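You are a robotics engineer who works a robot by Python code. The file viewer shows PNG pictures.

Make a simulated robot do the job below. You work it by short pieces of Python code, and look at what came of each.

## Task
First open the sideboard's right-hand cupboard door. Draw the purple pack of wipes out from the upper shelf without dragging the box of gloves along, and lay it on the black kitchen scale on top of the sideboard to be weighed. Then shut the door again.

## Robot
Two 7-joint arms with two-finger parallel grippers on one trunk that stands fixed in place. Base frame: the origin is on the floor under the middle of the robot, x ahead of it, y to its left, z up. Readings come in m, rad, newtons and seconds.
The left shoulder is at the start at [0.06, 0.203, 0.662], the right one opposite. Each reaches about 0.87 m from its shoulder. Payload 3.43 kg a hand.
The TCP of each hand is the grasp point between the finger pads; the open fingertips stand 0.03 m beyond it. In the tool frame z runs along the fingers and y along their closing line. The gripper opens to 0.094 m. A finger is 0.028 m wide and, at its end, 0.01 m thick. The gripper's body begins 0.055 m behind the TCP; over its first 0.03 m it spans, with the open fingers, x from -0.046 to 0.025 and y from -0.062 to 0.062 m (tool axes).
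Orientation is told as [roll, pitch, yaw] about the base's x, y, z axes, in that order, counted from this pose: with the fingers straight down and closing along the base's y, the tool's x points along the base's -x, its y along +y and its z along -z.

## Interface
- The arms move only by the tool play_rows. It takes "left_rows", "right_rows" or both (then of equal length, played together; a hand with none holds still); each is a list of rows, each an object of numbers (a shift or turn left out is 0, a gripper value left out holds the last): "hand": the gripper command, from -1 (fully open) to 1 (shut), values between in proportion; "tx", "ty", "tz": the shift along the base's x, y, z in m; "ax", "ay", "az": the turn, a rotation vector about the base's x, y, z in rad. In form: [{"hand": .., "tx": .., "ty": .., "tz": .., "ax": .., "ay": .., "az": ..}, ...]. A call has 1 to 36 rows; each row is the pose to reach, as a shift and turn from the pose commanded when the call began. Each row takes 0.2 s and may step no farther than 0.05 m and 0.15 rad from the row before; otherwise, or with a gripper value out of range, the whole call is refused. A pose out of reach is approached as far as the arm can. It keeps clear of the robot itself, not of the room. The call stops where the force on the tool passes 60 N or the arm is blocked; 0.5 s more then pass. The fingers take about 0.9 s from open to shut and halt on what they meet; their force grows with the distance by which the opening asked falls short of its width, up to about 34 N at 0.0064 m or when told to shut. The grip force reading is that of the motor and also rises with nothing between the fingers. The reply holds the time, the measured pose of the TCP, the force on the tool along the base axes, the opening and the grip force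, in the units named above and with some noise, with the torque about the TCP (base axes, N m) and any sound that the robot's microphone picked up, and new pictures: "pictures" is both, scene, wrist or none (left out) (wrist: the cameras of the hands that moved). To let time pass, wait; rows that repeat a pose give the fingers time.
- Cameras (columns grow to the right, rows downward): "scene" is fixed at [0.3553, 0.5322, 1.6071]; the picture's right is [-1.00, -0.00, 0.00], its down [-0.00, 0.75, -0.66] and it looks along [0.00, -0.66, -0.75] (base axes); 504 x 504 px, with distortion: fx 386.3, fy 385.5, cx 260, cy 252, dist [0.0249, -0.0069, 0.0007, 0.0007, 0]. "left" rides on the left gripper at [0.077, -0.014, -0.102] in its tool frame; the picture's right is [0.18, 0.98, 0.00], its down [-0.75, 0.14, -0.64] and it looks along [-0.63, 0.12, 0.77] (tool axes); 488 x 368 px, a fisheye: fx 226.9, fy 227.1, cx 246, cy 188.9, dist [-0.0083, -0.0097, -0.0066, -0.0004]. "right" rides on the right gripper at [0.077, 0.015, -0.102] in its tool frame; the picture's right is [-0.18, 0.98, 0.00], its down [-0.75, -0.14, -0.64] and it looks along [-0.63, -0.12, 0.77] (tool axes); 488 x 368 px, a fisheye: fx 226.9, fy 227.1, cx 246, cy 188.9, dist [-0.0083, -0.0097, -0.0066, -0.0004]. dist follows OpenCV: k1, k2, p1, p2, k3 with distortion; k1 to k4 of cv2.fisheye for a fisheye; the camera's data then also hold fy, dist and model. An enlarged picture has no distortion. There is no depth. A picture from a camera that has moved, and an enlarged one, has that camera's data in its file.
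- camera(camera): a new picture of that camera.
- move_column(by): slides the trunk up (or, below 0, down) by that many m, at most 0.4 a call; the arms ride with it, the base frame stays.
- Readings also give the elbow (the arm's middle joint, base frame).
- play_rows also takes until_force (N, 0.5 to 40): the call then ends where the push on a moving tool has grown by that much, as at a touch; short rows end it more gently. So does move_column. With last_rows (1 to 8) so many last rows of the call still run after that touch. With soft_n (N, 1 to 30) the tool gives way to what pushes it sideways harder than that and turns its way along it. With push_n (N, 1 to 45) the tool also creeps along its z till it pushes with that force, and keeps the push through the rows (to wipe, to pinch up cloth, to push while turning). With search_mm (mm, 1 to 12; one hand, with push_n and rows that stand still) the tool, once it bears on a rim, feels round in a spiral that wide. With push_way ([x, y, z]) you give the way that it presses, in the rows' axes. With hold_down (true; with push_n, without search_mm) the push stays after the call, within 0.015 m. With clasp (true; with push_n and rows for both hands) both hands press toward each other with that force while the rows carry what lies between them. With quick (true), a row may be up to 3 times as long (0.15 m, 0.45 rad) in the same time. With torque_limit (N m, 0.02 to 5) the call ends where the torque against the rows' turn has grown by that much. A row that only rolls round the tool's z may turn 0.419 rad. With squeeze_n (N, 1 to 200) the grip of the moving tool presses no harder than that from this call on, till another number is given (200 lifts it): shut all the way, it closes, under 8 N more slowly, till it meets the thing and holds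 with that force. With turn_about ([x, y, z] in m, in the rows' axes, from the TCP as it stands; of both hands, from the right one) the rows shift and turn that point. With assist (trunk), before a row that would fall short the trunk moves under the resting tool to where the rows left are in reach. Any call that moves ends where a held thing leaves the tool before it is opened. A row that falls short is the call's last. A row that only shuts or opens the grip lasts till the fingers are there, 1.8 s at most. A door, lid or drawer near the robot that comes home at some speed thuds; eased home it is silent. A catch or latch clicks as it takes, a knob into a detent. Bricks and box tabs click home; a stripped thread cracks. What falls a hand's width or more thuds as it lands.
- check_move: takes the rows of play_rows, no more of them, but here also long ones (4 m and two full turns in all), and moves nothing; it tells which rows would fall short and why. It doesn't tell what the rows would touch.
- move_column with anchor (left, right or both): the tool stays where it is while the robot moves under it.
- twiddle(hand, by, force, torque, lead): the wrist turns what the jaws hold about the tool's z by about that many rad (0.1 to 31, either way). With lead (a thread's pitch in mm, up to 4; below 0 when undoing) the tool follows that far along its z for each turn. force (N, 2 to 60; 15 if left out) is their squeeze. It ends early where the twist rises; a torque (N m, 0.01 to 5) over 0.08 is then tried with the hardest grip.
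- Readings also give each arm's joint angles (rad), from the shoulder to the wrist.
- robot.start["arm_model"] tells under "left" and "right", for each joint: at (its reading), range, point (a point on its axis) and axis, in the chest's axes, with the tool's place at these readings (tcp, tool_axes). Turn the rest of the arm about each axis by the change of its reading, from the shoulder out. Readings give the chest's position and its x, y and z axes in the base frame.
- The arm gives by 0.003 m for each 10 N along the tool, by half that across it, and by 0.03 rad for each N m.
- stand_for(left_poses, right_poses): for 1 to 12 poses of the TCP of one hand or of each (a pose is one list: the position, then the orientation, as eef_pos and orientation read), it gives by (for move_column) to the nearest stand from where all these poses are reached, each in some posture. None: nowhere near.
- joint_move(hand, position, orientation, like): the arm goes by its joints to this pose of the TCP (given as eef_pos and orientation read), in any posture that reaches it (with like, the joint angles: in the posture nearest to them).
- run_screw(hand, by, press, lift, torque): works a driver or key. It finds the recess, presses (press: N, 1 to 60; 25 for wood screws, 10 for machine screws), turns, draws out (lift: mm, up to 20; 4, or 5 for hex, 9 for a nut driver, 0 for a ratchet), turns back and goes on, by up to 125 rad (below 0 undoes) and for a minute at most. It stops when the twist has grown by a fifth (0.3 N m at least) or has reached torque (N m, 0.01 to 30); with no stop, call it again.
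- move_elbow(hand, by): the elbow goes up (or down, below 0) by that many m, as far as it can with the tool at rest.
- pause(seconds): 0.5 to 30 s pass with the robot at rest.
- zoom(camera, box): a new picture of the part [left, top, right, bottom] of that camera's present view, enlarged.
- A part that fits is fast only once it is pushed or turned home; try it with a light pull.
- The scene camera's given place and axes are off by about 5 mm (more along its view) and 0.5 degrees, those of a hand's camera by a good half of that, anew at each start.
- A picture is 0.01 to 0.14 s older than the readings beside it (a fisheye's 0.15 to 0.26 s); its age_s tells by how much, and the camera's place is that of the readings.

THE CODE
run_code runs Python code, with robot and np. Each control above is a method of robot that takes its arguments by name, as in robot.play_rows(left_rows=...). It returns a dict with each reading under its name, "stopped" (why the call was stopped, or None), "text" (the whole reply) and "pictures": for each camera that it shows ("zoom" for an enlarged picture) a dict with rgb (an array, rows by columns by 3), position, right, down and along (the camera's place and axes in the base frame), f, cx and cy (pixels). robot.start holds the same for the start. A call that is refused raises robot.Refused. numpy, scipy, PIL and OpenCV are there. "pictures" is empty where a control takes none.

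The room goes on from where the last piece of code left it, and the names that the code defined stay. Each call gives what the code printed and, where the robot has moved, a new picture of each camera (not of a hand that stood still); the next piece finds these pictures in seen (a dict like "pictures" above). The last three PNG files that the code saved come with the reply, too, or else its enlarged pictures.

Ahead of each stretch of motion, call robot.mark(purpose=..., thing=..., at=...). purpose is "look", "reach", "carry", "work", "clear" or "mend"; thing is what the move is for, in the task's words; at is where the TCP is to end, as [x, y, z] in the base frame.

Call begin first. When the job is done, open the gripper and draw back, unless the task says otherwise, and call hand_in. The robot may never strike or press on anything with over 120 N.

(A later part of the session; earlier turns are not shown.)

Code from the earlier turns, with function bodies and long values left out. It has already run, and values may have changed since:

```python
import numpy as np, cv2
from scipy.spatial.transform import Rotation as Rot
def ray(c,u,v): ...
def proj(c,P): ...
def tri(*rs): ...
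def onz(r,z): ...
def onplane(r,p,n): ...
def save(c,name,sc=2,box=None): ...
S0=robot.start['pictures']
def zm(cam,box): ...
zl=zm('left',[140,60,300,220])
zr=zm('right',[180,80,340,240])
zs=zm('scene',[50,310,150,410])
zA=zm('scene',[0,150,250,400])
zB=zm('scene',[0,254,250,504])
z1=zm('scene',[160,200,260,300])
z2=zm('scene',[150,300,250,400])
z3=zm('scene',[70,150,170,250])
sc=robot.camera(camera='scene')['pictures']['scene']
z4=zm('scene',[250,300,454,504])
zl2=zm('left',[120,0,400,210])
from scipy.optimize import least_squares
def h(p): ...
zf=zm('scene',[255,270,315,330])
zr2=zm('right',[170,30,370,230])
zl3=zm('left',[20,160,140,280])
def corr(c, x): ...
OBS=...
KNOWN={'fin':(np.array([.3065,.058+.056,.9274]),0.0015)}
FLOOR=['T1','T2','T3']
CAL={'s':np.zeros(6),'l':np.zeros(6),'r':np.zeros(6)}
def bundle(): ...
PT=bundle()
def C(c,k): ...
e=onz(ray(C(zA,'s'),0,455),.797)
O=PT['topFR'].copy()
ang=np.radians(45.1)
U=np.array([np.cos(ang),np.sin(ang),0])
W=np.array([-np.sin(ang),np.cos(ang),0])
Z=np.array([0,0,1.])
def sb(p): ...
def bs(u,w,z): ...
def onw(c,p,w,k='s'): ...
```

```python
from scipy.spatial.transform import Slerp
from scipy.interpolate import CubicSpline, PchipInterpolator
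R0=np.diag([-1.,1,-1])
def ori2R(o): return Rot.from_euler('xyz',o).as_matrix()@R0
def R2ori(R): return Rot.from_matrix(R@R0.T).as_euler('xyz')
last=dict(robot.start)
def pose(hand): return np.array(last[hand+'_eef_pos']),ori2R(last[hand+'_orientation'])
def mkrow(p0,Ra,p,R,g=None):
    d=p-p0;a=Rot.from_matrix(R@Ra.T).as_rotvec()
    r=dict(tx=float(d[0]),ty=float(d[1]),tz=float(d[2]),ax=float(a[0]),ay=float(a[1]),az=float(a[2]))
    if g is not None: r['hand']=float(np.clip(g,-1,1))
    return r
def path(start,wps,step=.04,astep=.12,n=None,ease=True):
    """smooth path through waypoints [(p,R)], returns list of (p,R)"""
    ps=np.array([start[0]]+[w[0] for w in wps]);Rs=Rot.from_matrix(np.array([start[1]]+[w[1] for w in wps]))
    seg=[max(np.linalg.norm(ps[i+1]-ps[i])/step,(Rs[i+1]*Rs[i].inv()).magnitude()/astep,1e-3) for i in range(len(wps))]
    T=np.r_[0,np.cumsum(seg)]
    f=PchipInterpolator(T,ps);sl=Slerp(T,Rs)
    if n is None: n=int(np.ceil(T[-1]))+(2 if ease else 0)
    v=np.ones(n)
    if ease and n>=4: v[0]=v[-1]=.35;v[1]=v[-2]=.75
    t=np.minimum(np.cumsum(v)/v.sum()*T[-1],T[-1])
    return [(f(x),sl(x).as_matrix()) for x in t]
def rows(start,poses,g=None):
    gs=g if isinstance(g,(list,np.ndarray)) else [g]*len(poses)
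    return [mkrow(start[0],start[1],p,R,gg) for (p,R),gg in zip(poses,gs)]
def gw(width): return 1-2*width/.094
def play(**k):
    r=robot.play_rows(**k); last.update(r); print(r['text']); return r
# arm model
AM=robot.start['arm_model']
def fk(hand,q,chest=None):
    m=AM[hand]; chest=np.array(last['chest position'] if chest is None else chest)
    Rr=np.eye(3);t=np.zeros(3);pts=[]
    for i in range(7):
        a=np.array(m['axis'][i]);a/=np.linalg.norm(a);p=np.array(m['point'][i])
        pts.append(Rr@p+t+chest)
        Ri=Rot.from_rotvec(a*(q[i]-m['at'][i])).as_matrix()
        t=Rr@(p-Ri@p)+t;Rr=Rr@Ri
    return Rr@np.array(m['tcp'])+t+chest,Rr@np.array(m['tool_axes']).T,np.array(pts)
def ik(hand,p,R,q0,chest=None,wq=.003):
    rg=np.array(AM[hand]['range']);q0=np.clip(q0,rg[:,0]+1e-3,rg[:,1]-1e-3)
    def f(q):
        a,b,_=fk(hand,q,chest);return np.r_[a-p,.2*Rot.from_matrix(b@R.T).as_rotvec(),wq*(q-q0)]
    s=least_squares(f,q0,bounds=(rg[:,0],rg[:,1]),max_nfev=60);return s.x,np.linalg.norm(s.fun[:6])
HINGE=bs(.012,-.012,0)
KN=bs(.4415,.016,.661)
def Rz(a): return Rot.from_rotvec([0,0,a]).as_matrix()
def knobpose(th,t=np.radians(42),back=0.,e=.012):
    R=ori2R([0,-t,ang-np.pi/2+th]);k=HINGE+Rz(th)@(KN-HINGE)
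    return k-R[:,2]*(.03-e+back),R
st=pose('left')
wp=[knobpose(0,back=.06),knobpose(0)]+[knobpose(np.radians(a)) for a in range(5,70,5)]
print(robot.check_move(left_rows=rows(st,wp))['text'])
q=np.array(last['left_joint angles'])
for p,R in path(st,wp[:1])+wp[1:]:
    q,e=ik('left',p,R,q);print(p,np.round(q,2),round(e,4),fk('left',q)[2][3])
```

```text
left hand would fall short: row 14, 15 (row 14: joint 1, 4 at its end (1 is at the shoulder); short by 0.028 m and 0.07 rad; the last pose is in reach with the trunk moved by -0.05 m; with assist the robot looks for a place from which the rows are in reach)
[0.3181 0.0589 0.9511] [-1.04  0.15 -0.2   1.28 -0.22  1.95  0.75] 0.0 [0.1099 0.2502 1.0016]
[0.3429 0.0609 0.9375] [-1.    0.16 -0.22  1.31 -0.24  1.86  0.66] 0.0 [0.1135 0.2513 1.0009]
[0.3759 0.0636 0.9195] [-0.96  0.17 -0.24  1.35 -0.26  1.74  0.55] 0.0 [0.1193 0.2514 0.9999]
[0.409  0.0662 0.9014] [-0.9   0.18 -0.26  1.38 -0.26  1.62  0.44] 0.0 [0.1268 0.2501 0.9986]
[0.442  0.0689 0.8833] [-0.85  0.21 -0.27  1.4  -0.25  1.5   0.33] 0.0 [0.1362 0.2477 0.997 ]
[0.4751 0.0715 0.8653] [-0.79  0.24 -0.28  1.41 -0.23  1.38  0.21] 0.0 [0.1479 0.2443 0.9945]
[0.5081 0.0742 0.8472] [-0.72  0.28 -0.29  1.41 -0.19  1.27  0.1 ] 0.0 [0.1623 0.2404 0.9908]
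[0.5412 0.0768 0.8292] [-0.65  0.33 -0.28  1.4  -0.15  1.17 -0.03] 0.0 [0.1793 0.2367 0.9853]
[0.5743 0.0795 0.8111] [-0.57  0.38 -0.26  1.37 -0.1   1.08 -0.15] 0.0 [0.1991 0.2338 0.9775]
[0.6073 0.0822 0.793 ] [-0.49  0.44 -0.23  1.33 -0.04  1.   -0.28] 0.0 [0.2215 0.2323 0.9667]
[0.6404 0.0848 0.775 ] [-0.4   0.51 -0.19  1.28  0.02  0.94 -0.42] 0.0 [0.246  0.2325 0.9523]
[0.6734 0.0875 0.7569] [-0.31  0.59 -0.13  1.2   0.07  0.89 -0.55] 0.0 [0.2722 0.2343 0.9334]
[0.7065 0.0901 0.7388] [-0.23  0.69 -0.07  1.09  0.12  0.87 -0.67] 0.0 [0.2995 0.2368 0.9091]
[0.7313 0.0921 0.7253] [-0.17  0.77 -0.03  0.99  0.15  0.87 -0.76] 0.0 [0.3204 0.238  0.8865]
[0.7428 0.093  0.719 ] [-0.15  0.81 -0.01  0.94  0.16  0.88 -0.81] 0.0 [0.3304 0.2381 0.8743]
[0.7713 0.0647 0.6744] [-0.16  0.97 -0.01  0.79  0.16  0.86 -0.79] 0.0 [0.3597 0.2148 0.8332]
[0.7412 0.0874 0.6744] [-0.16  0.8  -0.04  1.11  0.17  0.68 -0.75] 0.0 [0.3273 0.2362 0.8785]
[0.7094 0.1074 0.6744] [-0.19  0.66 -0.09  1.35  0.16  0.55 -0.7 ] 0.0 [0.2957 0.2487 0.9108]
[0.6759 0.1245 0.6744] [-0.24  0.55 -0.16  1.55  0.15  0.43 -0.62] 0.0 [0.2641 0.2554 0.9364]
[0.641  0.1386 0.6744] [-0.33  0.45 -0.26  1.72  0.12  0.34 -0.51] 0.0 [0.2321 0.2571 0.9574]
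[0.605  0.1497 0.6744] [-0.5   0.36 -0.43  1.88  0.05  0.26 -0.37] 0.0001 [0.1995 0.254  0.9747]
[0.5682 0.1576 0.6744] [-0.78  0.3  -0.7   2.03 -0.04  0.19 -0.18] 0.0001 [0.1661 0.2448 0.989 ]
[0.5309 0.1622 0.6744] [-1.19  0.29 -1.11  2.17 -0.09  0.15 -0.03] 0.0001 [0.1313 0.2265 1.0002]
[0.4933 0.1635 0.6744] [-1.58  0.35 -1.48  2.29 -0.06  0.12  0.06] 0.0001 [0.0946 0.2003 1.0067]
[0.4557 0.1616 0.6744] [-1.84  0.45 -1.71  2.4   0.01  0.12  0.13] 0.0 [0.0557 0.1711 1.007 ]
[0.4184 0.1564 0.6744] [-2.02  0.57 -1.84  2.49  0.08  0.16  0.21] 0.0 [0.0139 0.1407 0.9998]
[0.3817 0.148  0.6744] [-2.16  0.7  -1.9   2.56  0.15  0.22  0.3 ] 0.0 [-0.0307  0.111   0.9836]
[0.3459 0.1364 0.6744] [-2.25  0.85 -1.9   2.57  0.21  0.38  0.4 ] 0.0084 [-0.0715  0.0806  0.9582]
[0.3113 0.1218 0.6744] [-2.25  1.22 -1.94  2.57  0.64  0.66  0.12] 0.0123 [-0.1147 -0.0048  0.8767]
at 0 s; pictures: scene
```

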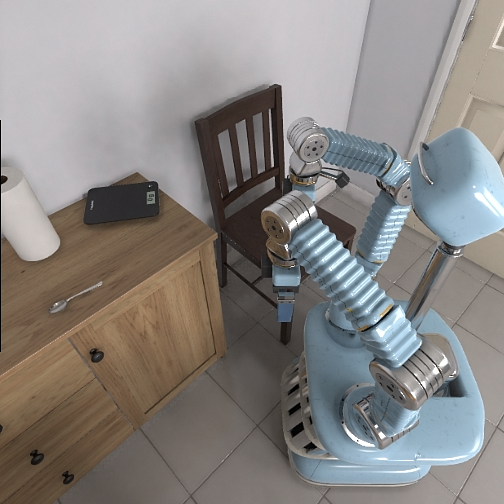

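```python
def knobR(th,al,be,back=0.,e=.012,kn=None):
    kn=KN if kn is None else kn
    m=U*np.cos(be)-Z*np.sin(be);z=-W*np.cos(al)+m*np.sin(al);x=W*np.sin(al)+m*np.cos(al)
    R=Rz(th)@np.stack([x,np.cross(z,x),z],1);k=HINGE+Rz(th)@(kn-HINGE)
    return k-R[:,2]*(.03-e+back),R
rad=np.radians
st=pose('right')
for al,be in ((48,45),(45,35),(50,55)):
    wp=[knobR(0,rad(al),rad(be),back=.06)]+[knobR(rad(a),rad(al),rad(be)) for a in range(0,75,10)]
    print(al,be,robot.check_move(right_rows=rows(st,wp))['text'])
    q=np.array(last['right_joint angles'])
    for i,(p,R) in enumerate(path(st,wp[:1],n=10)+wp[1:]):
        q,e=ik('right',p,R,q)
        if i>=9: print(p,np.round(q,2),round(e,4),fk('right',q)[2][3],fk('right',q)[2][5])
```

```text
48 45 right hand would fall short: row 9 (row 9: joint 4 at its end (1 is at the shoulder); short by 0.035 m and 0.087 rad; the last pose is in reach with the trunk moved by -0.05 m; with assist the robot looks for a place from which the rows are in reach)
[0.7139 0.064  0.702 ] [-0.27  0.98  0.58  1.24 -1.82  1.06  2.5 ] 0.0 [ 0.3454 -0.1639  0.8528] [0.5408 0.0844 0.8098]
[0.7646 0.058  0.6705] [-0.27  1.13  0.56  1.01 -1.83  0.98  2.39] 0.0 [ 0.3663 -0.1451  0.8106] [0.5914 0.0784 0.7783]
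[0.704  0.0996 0.6705] [-0.25  1.01  0.6   1.32 -1.9   0.93  2.51] 0.0 [ 0.3515 -0.1664  0.8437] [0.5299 0.0897 0.7783]
[0.637  0.1301 0.6705] [-0.23  0.91  0.65  1.59 -1.97  0.89  2.6 ] 0.0 [ 0.3354 -0.1854  0.87  ] [0.4674 0.09   0.7783]
[0.5658 0.1484 0.6705] [-0.2   0.81  0.71  1.83 -2.05  0.84  2.68] 0.0 [ 0.3179 -0.2051  0.8922] [0.4057 0.0795 0.7783]
[0.4924 0.1541 0.6705] [-0.15  0.72  0.8   2.05 -2.12  0.78  2.75] 0.0 [ 0.298  -0.227   0.9117] [0.3467 0.0585 0.7783]
[0.4192 0.147  0.6705] [-0.07  0.62  0.9   2.27 -2.2   0.71  2.81] 0.0 [ 0.2736 -0.2526  0.9295] [0.2923 0.0275 0.7783]
[0.3484 0.1273 0.6705] [ 0.06  0.5   1.06  2.47 -2.29  0.6   2.89] 0.0 [ 0.241  -0.2839  0.9455] [ 0.2441 -0.0124  0.7783]
[0.282  0.0956 0.6705] [ 0.22  0.25  1.17  2.57 -2.38  0.26  2.99] 0.0188 [ 0.1639 -0.3046  0.9762] [ 0.2188 -0.0475  0.7958]
45 35 right hand would fall short: row 9 (row 9: joint 4 at its end (1 is at the shoulder); short by 0.065 m and 0.157 rad; the last pose is in reach with the trunk moved by -0.1 m; with assist the robot looks for a place from which the rows are in reach)
[0.7088 0.0631 0.6926] [-0.22  0.99  0.61  1.39 -2.07  1.08  2.82] 0.0 [ 0.3497 -0.1768  0.8484] [0.5224 0.0812 0.7759]
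[0.7634 0.0578 0.6683] [-0.22  1.12  0.58  1.15 -2.08  0.98  2.72] 0.0 [ 0.3692 -0.159   0.8093] [0.577  0.0759 0.7516]
[0.7028 0.0992 0.6683] [-0.2   1.02  0.62  1.43 -2.16  0.96  2.83] 0.0 [ 0.3564 -0.1776  0.8375] [0.5161 0.0847 0.7516]
[0.636  0.1295 0.6683] [-0.18  0.93  0.68  1.68 -2.24  0.94  2.91] 0.0 [ 0.3429 -0.1954  0.8603] [0.4546 0.0827 0.7516]
[0.5649 0.1477 0.6683] [-0.14  0.85  0.75  1.91 -2.32  0.91  2.99] 0.0 [ 0.3283 -0.2144  0.8795] [0.3944 0.0701 0.7516]
[0.4917 0.1532 0.6683] [-0.04  0.81  0.9   2.13 -2.4   0.91  3.  ] 0.0 [ 0.3213 -0.242   0.8848] [0.3372 0.0473 0.7516]
[0.4186 0.146  0.6683] [ 0.08  0.77  1.06  2.34 -2.45  0.89  3.  ] 0.0 [ 0.3131 -0.2726  0.8868] [0.285  0.0148 0.7516]
[0.348  0.1262 0.6683] [ 0.23  0.73  1.23  2.54 -2.49  0.84  3.  ] 0.0 [ 0.2984 -0.3076  0.8892] [ 0.2391 -0.0262  0.7516]
[0.2818 0.0944 0.6683] [ 0.38  0.46  1.33  2.57 -2.42  0.37  3.  ] 0.0366 [ 0.2198 -0.3319  0.9404] [ 0.2336 -0.0541  0.7843]
50 55 right hand would fall short: row 9 (row 9: joint 4 at its end (1 is at the shoulder); short by 0.005 m and 0.017 rad; the last pose is in reach with the trunk moved by -0.05 m; with assist the robot looks for a place from which the rows are in reach)
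[0.7201 0.0673 0.7099] [-0.33  1.05  0.58  1.02 -1.62  1.14  2.16] 0.0 [ 0.3477 -0.1386  0.8421] [0.5632 0.0964 0.8387]
[0.766  0.0588 0.6723] [-0.33  1.2   0.56  0.8  -1.63  1.07  2.05] 0.0 [ 0.3663 -0.1188  0.7974] [0.6091 0.0878 0.801 ]
[0.7052 0.1006 0.6723] [-0.3   1.05  0.59  1.17 -1.68  1.01  2.19] 0.0 [ 0.3517 -0.1481  0.8388] [0.5458 0.1021 0.8011]
[0.6381 0.1313 0.6723] [-0.28  0.93  0.64  1.47 -1.73  0.94  2.28] 0.0 [ 0.3345 -0.17    0.8694] [0.4808 0.105  0.8011]
[0.5666 0.1498 0.6723] [-0.25  0.82  0.7   1.72 -1.78  0.88  2.35] 0.0 [ 0.3152 -0.1909  0.8949] [0.4163 0.0966 0.8011]
[0.4931 0.1556 0.6723] [-0.21  0.71  0.77  1.96 -1.83  0.81  2.41] 0.0 [ 0.2927 -0.2132  0.9176] [0.3542 0.0771 0.8011]
[0.4196 0.1486 0.6723] [-0.16  0.59  0.86  2.18 -1.87  0.71  2.46] 0.0 [ 0.2642 -0.2385  0.939 ] [0.2965 0.0472 0.8011]
[0.3484 0.1289 0.6723] [-0.06  0.44  0.98  2.39 -1.92  0.57  2.51] 0.0 [ 0.2227 -0.2676  0.9605] [0.2448 0.0077 0.8011]
[0.2818 0.0972 0.6723] [ 0.09  0.19  1.11  2.57 -2.01  0.28  2.61] 0.0024 [ 0.144  -0.2933  0.9856] [ 0.2025 -0.0383  0.8033]
at 0 s; pictures: scene
```

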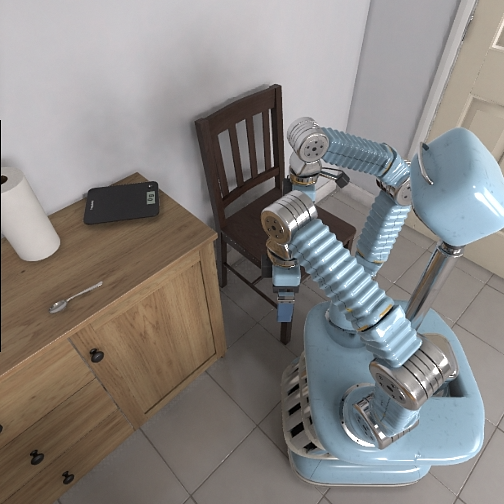

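```python
AL,BE=rad(53),rad(55)
stR=pose('right');stL=pose('left')
wp=[knobR(0,AL,BE,back=.05)]+[knobR(rad(a),AL,BE) for a in range(0,75,10)]
print(robot.check_move(right_rows=rows(stR,wp))['text'])
pre=knobR(0,AL,BE,back=.045)
mid=knobR(0,AL,BE,back=.12)
Rm=Slerp([0,1],Rot.from_matrix(np.array([stR[1],pre[1]])))(.9).as_matrix()
pr=path(stR,[(mid[0]+np.array([0,-.025,0]),Rm),pre],step=.042,astep=.125)
pl=path(stL,[(np.array([.49,.28,.86]),ori2R([0,-rad(45),-rad(45)]))],n=len(pr))
print(len(pr))
qr=np.array(last['right_joint angles']);ql=np.array(last['left_joint angles'])
def segd(A,B):
    t=np.linspace(0,1,12)[:,None]
    a=np.vstack([A[i]*(1-t)+A[i+1]*t for i in range(len(A)-1)]);b=np.vstack([B[i]*(1-t)+B[i+1]*t for i in range(len(B)-1)])
    return np.min(np.linalg.norm(a[:,None]-b[None],axis=2))
def chain(hand,q):
    p,R,J=fk(hand,q);return [J[1],J[3],J[5],p+.03*R[:,2]]
for a,b in zip(pr,pl):
    qr,e=ik('right',*a,qr);ql,e2=ik('left',*b,ql)
    print(sb(a[0]),round(e,4),round(e2,4),round(segd(chain('right',qr),chain('left',ql)),3))
ck=robot.check_move(right_rows=rows(stR,pr),left_rows=rows(stL,pl));print(ck['text'])
if 'short' not in ck['text']:
    robot.mark(purpose='reach',thing='knob of the right-hand cupboard door',at=pre[0].tolist())
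    r=play(right_rows=rows(stR,pr,list(np.linspace(-1,gw(.066),len(pr)))),left_rows=rows(stL,pl))
```

```text
every row is in reach
17
[-0.0792  0.2175  0.9558] 0.0 0.0 0.237
[-0.0491  0.2117  0.9493] 0.0 0.0 0.227
[-0.0099  0.2035  0.9391] 0.0001 0.0 0.217
[0.0282 0.1949 0.9275] 0.0001 0.0 0.211
[0.0652 0.1858 0.9145] 0.0 0.0 0.208
[0.1011 0.1762 0.9002] 0.0 0.0 0.207
[0.1361 0.1661 0.8848] 0.0 0.0 0.208
[0.1702 0.1556 0.8683] 0.0 0.0 0.209
[0.2033 0.1447 0.8509] 0.0 0.0 0.211
[0.2355 0.1333 0.8327] 0.0 0.0 0.211
[0.267  0.1214 0.8138] 0.0 0.0 0.211
[0.2976 0.1091 0.7944] 0.0 0.0 0.208
[0.3274 0.0964 0.7744] 0.0 0.0 0.203
[0.3565 0.0833 0.7542] 0.0 0.0 0.197
[0.3842 0.0696 0.7313] 0.0 0.0 0.194
[0.4037 0.059  0.7115] 0.0 0.0 0.195
[0.4126 0.0539 0.7022] 0.0 0.0 0.197
every row is in reach
clock: 4.7
left_eef_pos: [0.4897, 0.2804, 0.8625]
left_orientation: [0.004, -0.787, -0.789]
left_ft_force: [-0.8, 0.3, 0.8]
left_ft_torque: [0.01, -0.01, -0.01]
left_width: 0.094
left_grasp_force: 0.1
left_joint angles: [-0.864, -0.124, -0.902, 1.625, 0.183, 1.075, -0.991]
left_elbow: [0.066, 0.3514, 0.9709]
right_eef_pos: [0.7315, 0.0635, 0.7026]
right_orientation: [0.72, -0.52, -1.197]
right_ft_force: [0.4, -0.5, 0.3]
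right_ft_torque: [-0.02, -0.01, 0.01]
right_width: 0.0661
right_grasp_force: 0.1
right_joint angles: [-0.279, 1.072, 0.667, 0.993, -1.642, 1.14, 2.103]
right_elbow: [0.3589, -0.1461, 0.8286]
left joints allow a turn about the tool's z of: [2.967, -4.014]
right joints allow a turn about the tool's z of: [0.873, -5.061]
trunk travel left (down, up): [-0.217, 0.033]
chest position: [0.0012, 0.0005, 0.6625]
chest axes: [[1.0, 0.0, -0.0026], [0.0, 1.0, -0.0013], [0.0026, 0.0013, 1.0]]
at 5 s; pictures: scene, right, left
```

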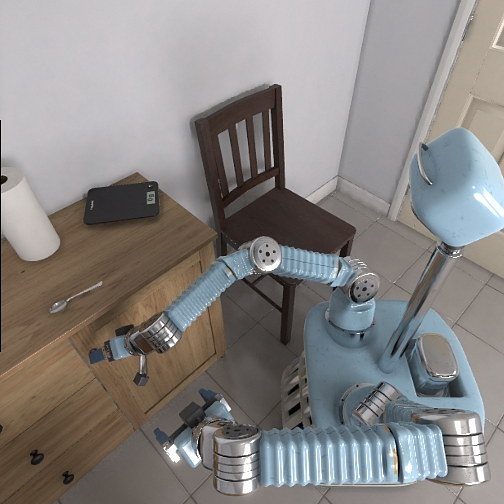

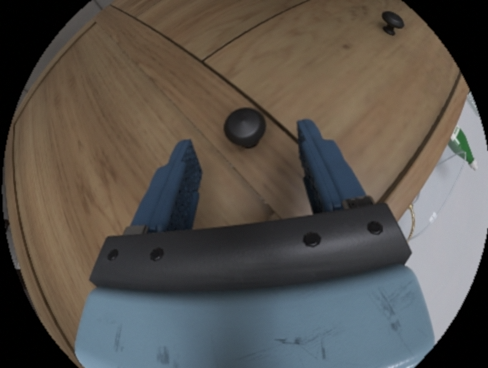

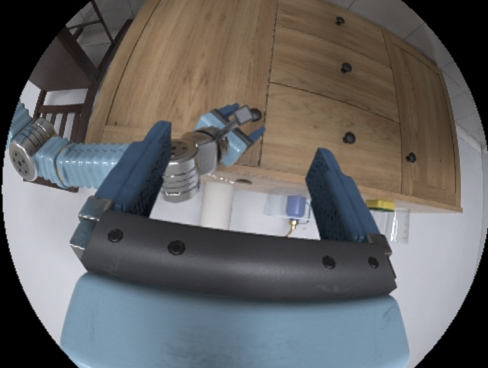

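```python
k1=zm('right',[195,80,295,180]); k2=zm('left',[220,70,310,160])
print(proj(C(k1,'r'),np.array([KN,bs(.4415,-.007,.661)])),proj(C(k2,'l'),KN),k1['f'])
```

```text
[[256.5917 268.5628]
 [273.0592 321.402 ]] [[177.6076 274.1068]] 990.6
at 5 s; pictures: 028_zoom.png, 029_zoom.png
```

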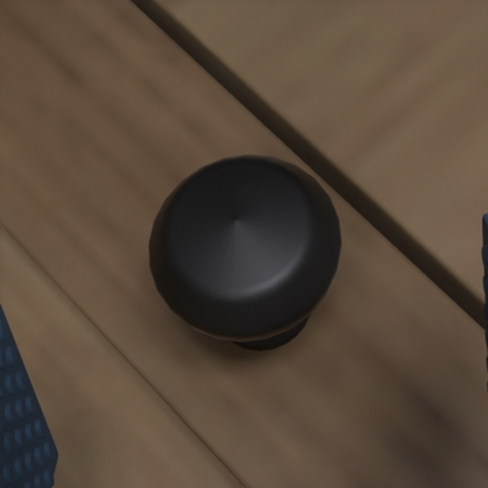

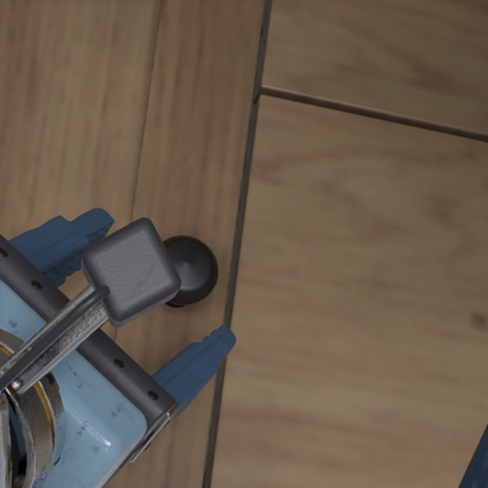

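```python
p,e=tri(ray(C(k1,'r'),246,248),ray(C(k2,'l'),184,269),ray(C(zs,'s'),239,236));print('centre',sb(p),e, 'dia',192/990.6*((p-k1['position'])@k1['along']))
p2,e=tri(ray(C(k1,'r'),237,220),ray(C(k2,'l'),186,262),ray(C(zs,'s'),244,243));print('apex',sb(p2),e)
p2,e=tri(ray(C(k1,'r'),246,248),ray(C(zs,'s'),239,236));print('rs',sb(p2),e)
p2,e=tri(ray(C(k1,'r'),246,248),ray(C(k2,'l'),184,269));print('rl',sb(p2),e)
p2,e=tri(ray(C(seen['right'],'r'),204,61),ray(C(k2,'l'),262,90),ray(C(zs,'s'),231,341));print('gap',sb(p2),e)
p2,e=tri(ray(C(seen['right'],'r'),393,20),ray(C(seen['left'],'l'),349.5,137));print('drawer knob',sb(p2),e)
```

```text
centre [0.4429 0.0145 0.6568] [0.0008, 0.0016, 0.0018] dia 0.034967946622020164
apex [0.4434 0.019  0.6547] [0.0018, 0.0013, 0.0022]
rs [0.4422 0.014  0.6562] [0.0011, 0.0011]
rl [0.4451 0.0069 0.6529] [0.0008, 0.0008]
gap [ 0.4741 -0.0067  0.5435] [0.0002, 0.0018, 0.0017]
drawer knob [0.7007 0.0162 0.659 ] [0.0003, 0.0003]
at 5 s; pictures: none, as the robot has not moved
```

```python
KN=bs(.4432,.0145,.657)
g=knobR(0,AL,BE,e=.010)
stR=pose('right')
robot.mark(purpose='reach',thing='knob of the right-hand cupboard door',at=g[0].tolist())
r=play(right_rows=rows(stR,path(stR,[g],n=5)),until_force=6)
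if r['stopped'] is None:
    r=play(right_rows=[{'hand':1}])
    k3=zm('left',[220,70,310,160]);k4=zm('right',[180,100,320,240]);k5=zm('scene',[65,320,135,390])
```

```text
clock: 7.0
left_eef_pos: [0.4898, 0.2804, 0.8624]
left_orientation: [0.004, -0.787, -0.789]
left_ft_force: [0.8, 0.7, 0.5]
left_ft_torque: [0.01, -0.03, -0.01]
left_width: 0.094
left_grasp_force: 0.1
left_joint angles: [-0.864, -0.124, -0.901, 1.625, 0.183, 1.075, -0.991]
left_elbow: [0.066, 0.3514, 0.9709]
right_eef_pos: [0.7673, 0.0568, 0.6717]
right_orientation: [0.72, -0.514, -1.185]
right_ft_force: [-0.6, 0.2, -0.1]
right_ft_torque: [0.02, 0.03, -0.01]
right_width: 0.0661
right_grasp_force: 0.1
right_joint angles: [-0.281, 1.185, 0.648, 0.819, -1.634, 1.068, 2.009]
right_elbow: [0.3692, -0.1327, 0.7977]
right joints allow a turn about the tool's z of: [0.873, -4.887]
trunk travel left (down, up): [-0.217, 0.033]
chest position: [0.0013, 0.0006, 0.6625]
chest axes: [[1.0, 0.0, -0.0027], [0.0, 1.0, -0.0013], [0.0027, 0.0013, 1.0]]
clock: 7.8
left_eef_pos: [0.4897, 0.2804, 0.8625]
left_orientation: [0.004, -0.787, -0.789]
left_ft_force: [0.8, -0.3, -0.8]
left_mean force: [-0.11, 0.04, 0.18]
left_ft_torque: [0.0, 0.01, -0.01]
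left_width: 0.094
left_grasp_force: 0.0
left_joint angles: [-0.864, -0.124, -0.901, 1.625, 0.183, 1.075, -0.991]
left_elbow: [0.066, 0.3514, 0.9709]
right_eef_pos: [0.7663, 0.0572, 0.6704]
right_orientation: [0.717, -0.515, -1.188]
right_ft_force: [-1.9, -0.7, -0.8]
right_mean force: [-0.67, -0.22, -0.22]
right_ft_torque: [0.03, -0.02, 0.01]
right_width: 0.0338
right_grasp_force: 33.6
right_joint angles: [-0.281, 1.183, 0.646, 0.824, -1.634, 1.07, 2.011]
right_elbow: [0.3713, -0.1323, 0.7968]
right joints allow a turn about the tool's z of: [0.873, -4.887]
trunk travel left (down, up): [-0.217, 0.033]
chest position: [0.0013, 0.0005, 0.6625]
chest axes: [[1.0, 0.0, -0.0027], [0.0, 1.0, -0.0013], [0.0027, 0.0013, 1.0]]
at 8 s; pictures: scene, right, 032_zoom.png, 033_zoom.png, 034_zoom.png
```

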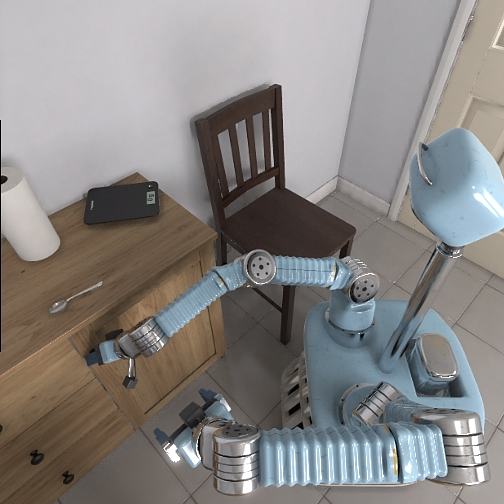

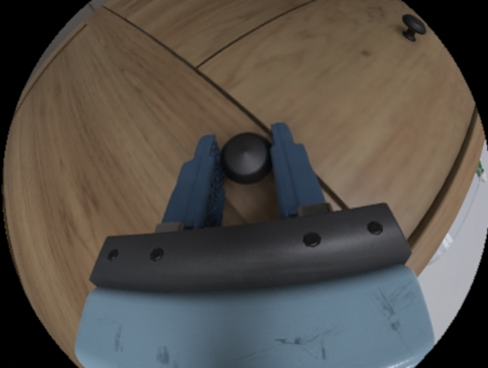

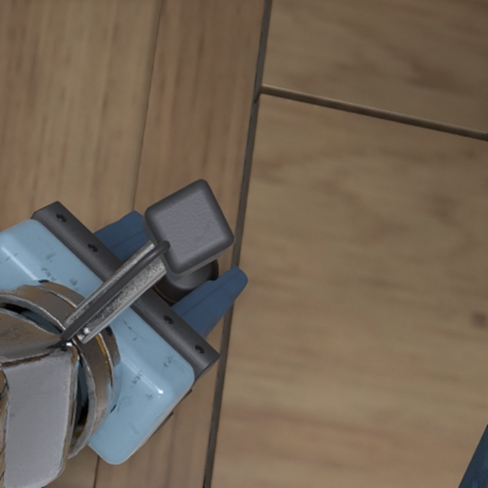

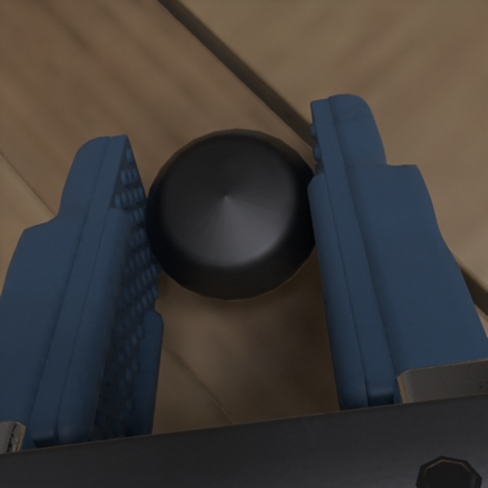

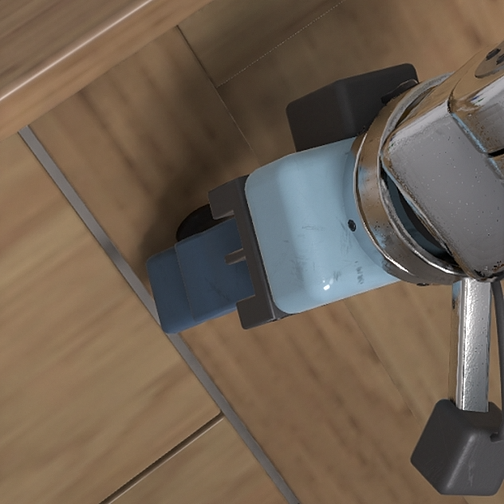

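```python
G0=pose('right'); HINGE=bs(.014,-.016,0)
def arc(st,dth,hinge):
    return [(hinge+Rz(t)@(st[0]-hinge),Rz(t)@st[1]) for t in dth]
ths=rad([.7,2,4,7,10.5,14,17.5,21,24.5,27.5,29.3,30])
pa=arc(G0,ths,HINGE)
robot.mark(purpose='work',thing='right-hand cupboard door',at=arc(G0,[rad(68)],HINGE)[0][0].tolist())
r=play(right_rows=rows(G0,pa),soft_n=8)
print(pa[-1][0],R2ori(pa[-1][1]))
```

```text
clock: 10.7
left_eef_pos: [0.4898, 0.2805, 0.8624]
left_orientation: [0.004, -0.787, -0.789]
left_ft_force: [-0.5, 0.7, 0.3]
left_ft_torque: [0.04, -0.01, 0.0]
left_width: 0.094
left_grasp_force: 0.1
left_joint angles: [-0.864, -0.122, -0.902, 1.625, 0.183, 1.075, -0.991]
left_elbow: [0.066, 0.3514, 0.9709]
right_eef_pos: [0.5673, 0.1485, 0.6702]
right_orientation: [0.739, -0.503, -0.665]
right_ft_force: [0.4, 4.9, -0.1]
right_ft_torque: [0.21, -0.01, 0.18]
right_width: 0.0336
right_grasp_force: 33.9
right_joint angles: [-0.213, 0.805, 0.721, 1.731, -1.738, 0.815, 2.307]
right_elbow: [0.3178, -0.2035, 0.8945]
right joints allow a turn about the tool's z of: [0.698, -5.236]
trunk travel left (down, up): [-0.217, 0.033]
chest position: [0.0011, 0.0008, 0.6625]
chest axes: [[1.0, 0.0, -0.0025], [0.0, 1.0, -0.0016], [0.0025, 0.0016, 1.0]]
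[0.5675 0.1463 0.6704] [ 0.717  -0.515  -0.6644]
at 11 s; pictures: scene, right
```

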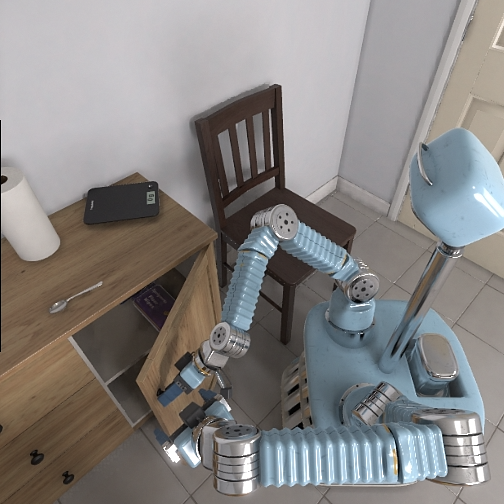

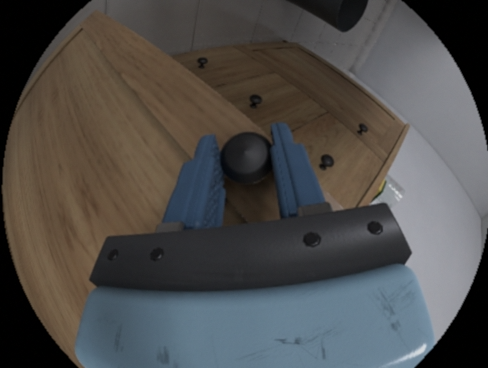

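```python
cmd=pa[-1]
HINGE=bs(.014,-.010,0)
ths=rad([31,33.5,37,41,45,49,53,57,60.5,63.5,66,67.4,68])
pa=arc(G0,ths,HINGE)
print(robot.check_move(right_rows=rows(cmd,pa))['text'])
r=play(right_rows=rows(cmd,pa),soft_n=8)
print(pa[-1][0],R2ori(pa[-1][1]))
w1=zm('scene',[60,250,200,390]); w2=zm('left',[90,20,300,230]); save(w1,'a.png');save(w2,'b.png')
```

```text
every row is in reach
clock: 13.6
left_eef_pos: [0.4896, 0.2802, 0.8625]
left_orientation: [0.004, -0.787, -0.789]
left_ft_force: [-0.8, -1.0, 0.3]
left_ft_torque: [-0.04, -0.03, -0.01]
left_width: 0.094
left_grasp_force: 0.0
left_joint angles: [-0.864, -0.12, -0.906, 1.623, 0.188, 1.077, -0.997]
left_elbow: [0.0719, 0.3503, 0.973]
right_eef_pos: [0.2999, 0.1073, 0.6707]
right_orientation: [0.753, -0.495, -0.017]
right_ft_force: [0.8, -1.2, 0.1]
right_ft_torque: [0.43, 0.26, 0.16]
right_width: 0.0335
right_grasp_force: 34.2
right_joint angles: [0.103, 0.269, 1.087, 2.51, -1.93, 0.278, 2.505]
right_elbow: [0.1718, -0.2936, 0.9746]
right joints allow a turn about the tool's z of: [0.698, -6.283]
trunk travel left (down, up): [-0.217, 0.033]
chest position: [0.0007, 0.0002, 0.6625]
chest axes: [[1.0, 0.0, -0.0018], [0.0, 1.0, -0.0008], [0.0018, 0.0008, 1.0]]
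[0.2988 0.1059 0.6704] [ 0.717  -0.515  -0.0012]
at 14 s; pictures: scene, right, a.png, b.png
```

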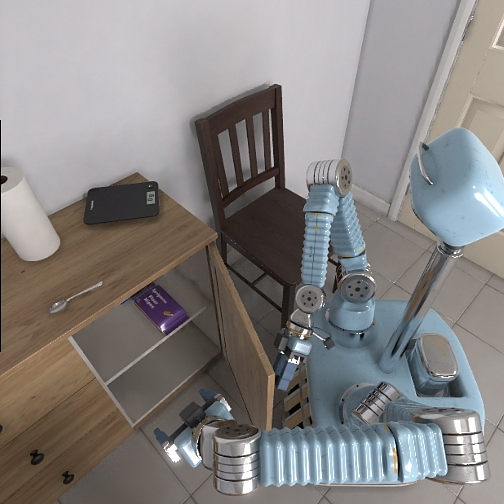

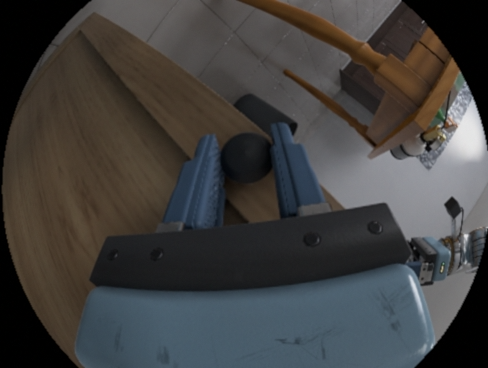

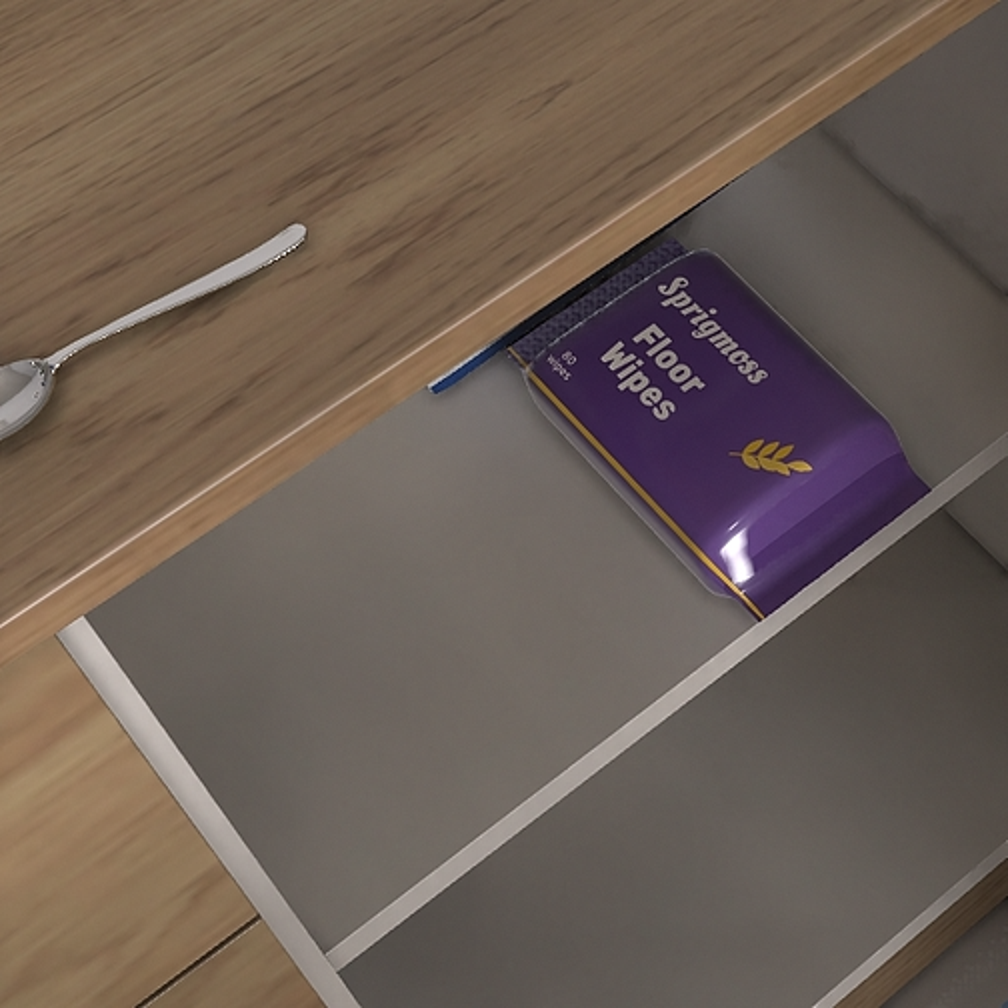

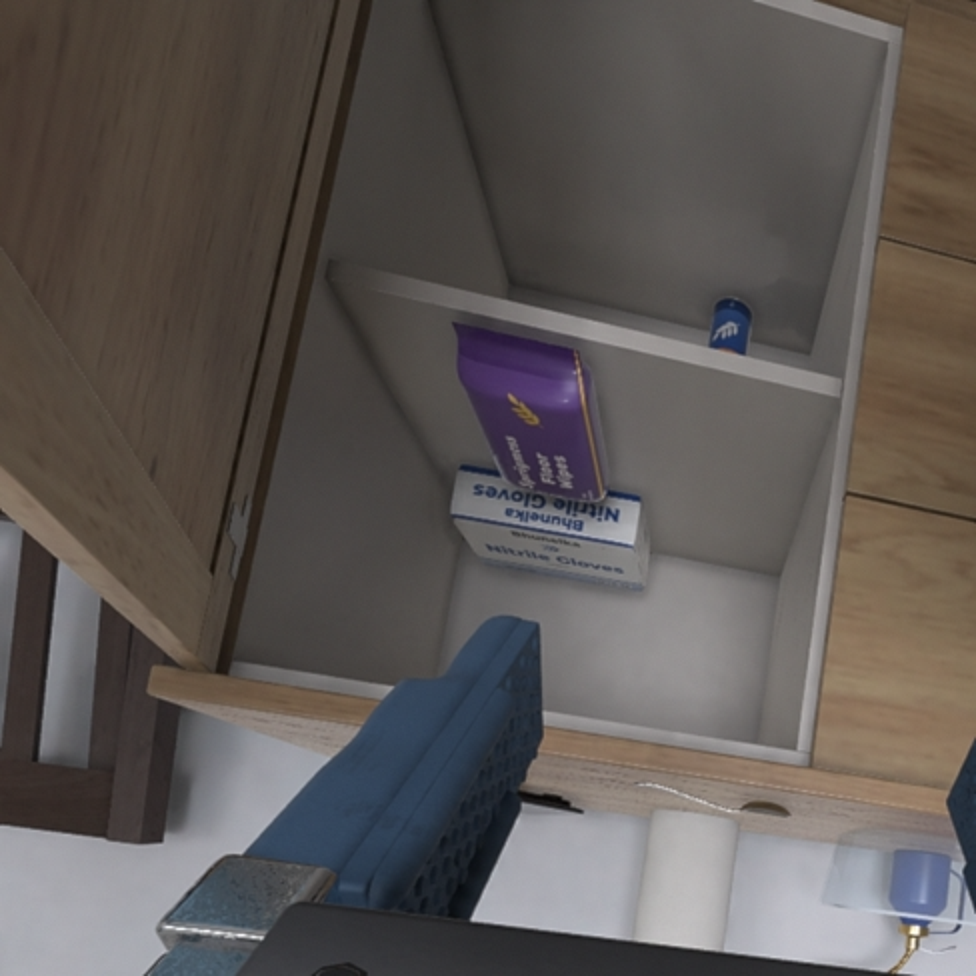

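```python
G68=pose('right');cmdR=pa[-1]
w3=zm('scene',[124,270,196,342]); w4=zm('left',[180,90,262,172]); save(w3,'a.png');save(w4,'b.png')
w5=zm('scene',[200,320,340,460]);save(w5,'c.png')
```

```text
at 14 s; pictures: a.png, b.png, c.png
```

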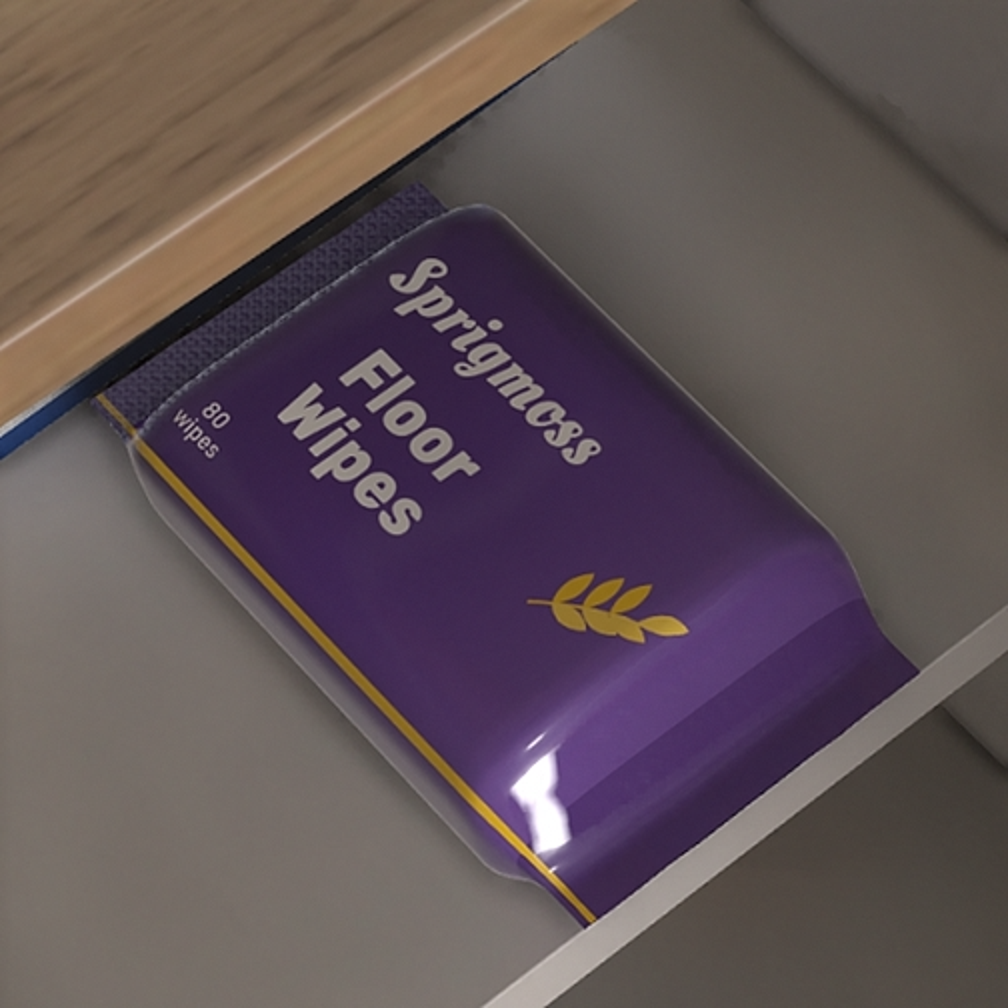

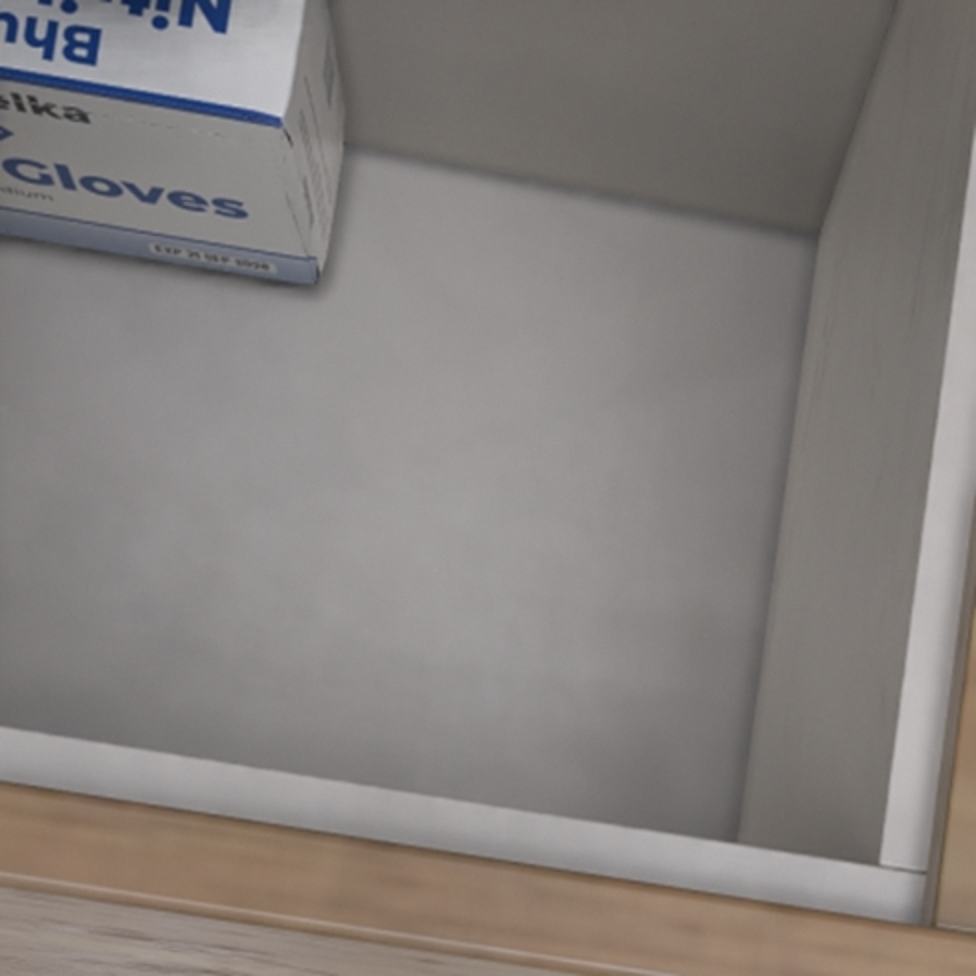

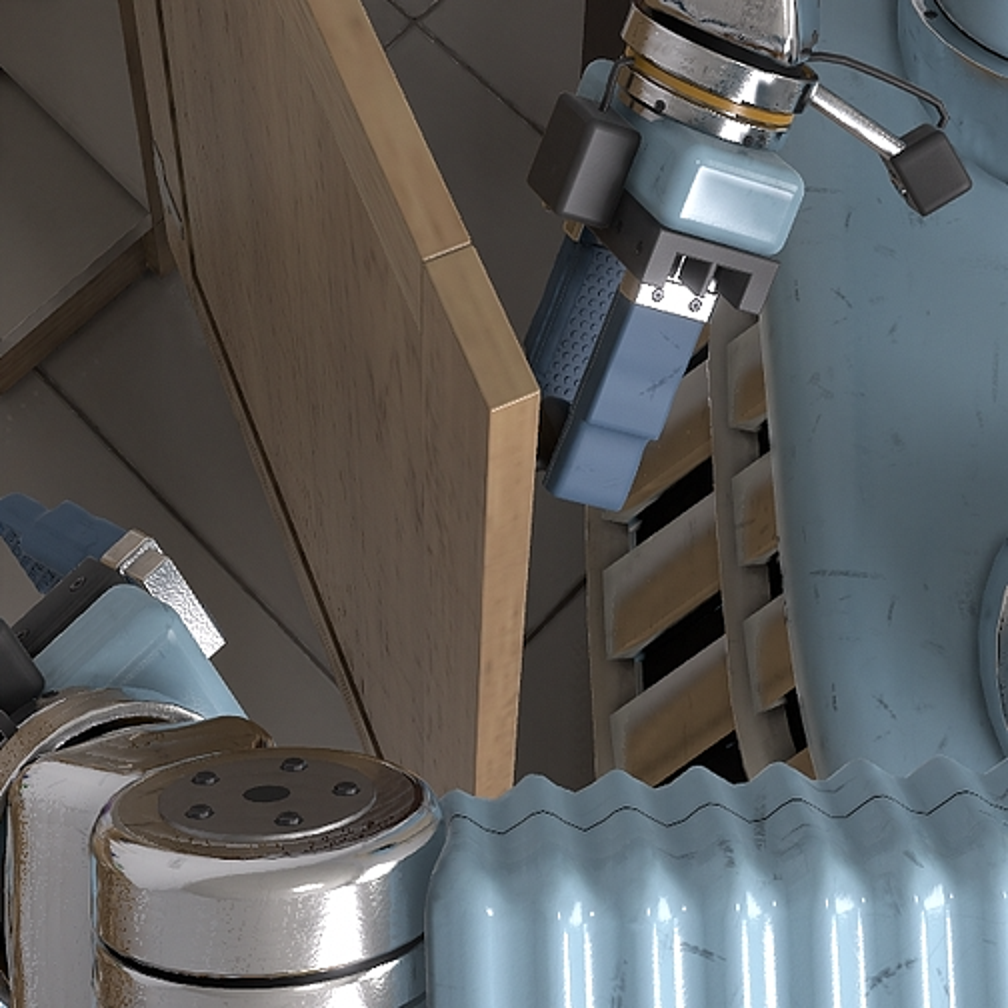

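```python
L1=robot.camera(camera='left')['pictures']['left']
p,e=tri(ray(C(w3,'s'),*h((610,610))),ray(C(w2,'l'),*h((525,412))));print(sb(p),e)
c=proj(C(L1,'l'),p)[0];print(c)
w4=zm('left',[int(c[0]-36),int(c[1]-36),int(c[0]+44),int(c[1]+44)]);save(w4,'b.png');save(L1,'a.png')
```

```text
[ 0.1875 -0.0795  0.4819] [0.0021, 0.0021]
[172.651   64.9882]
at 14 s; pictures: b.png, a.png
```

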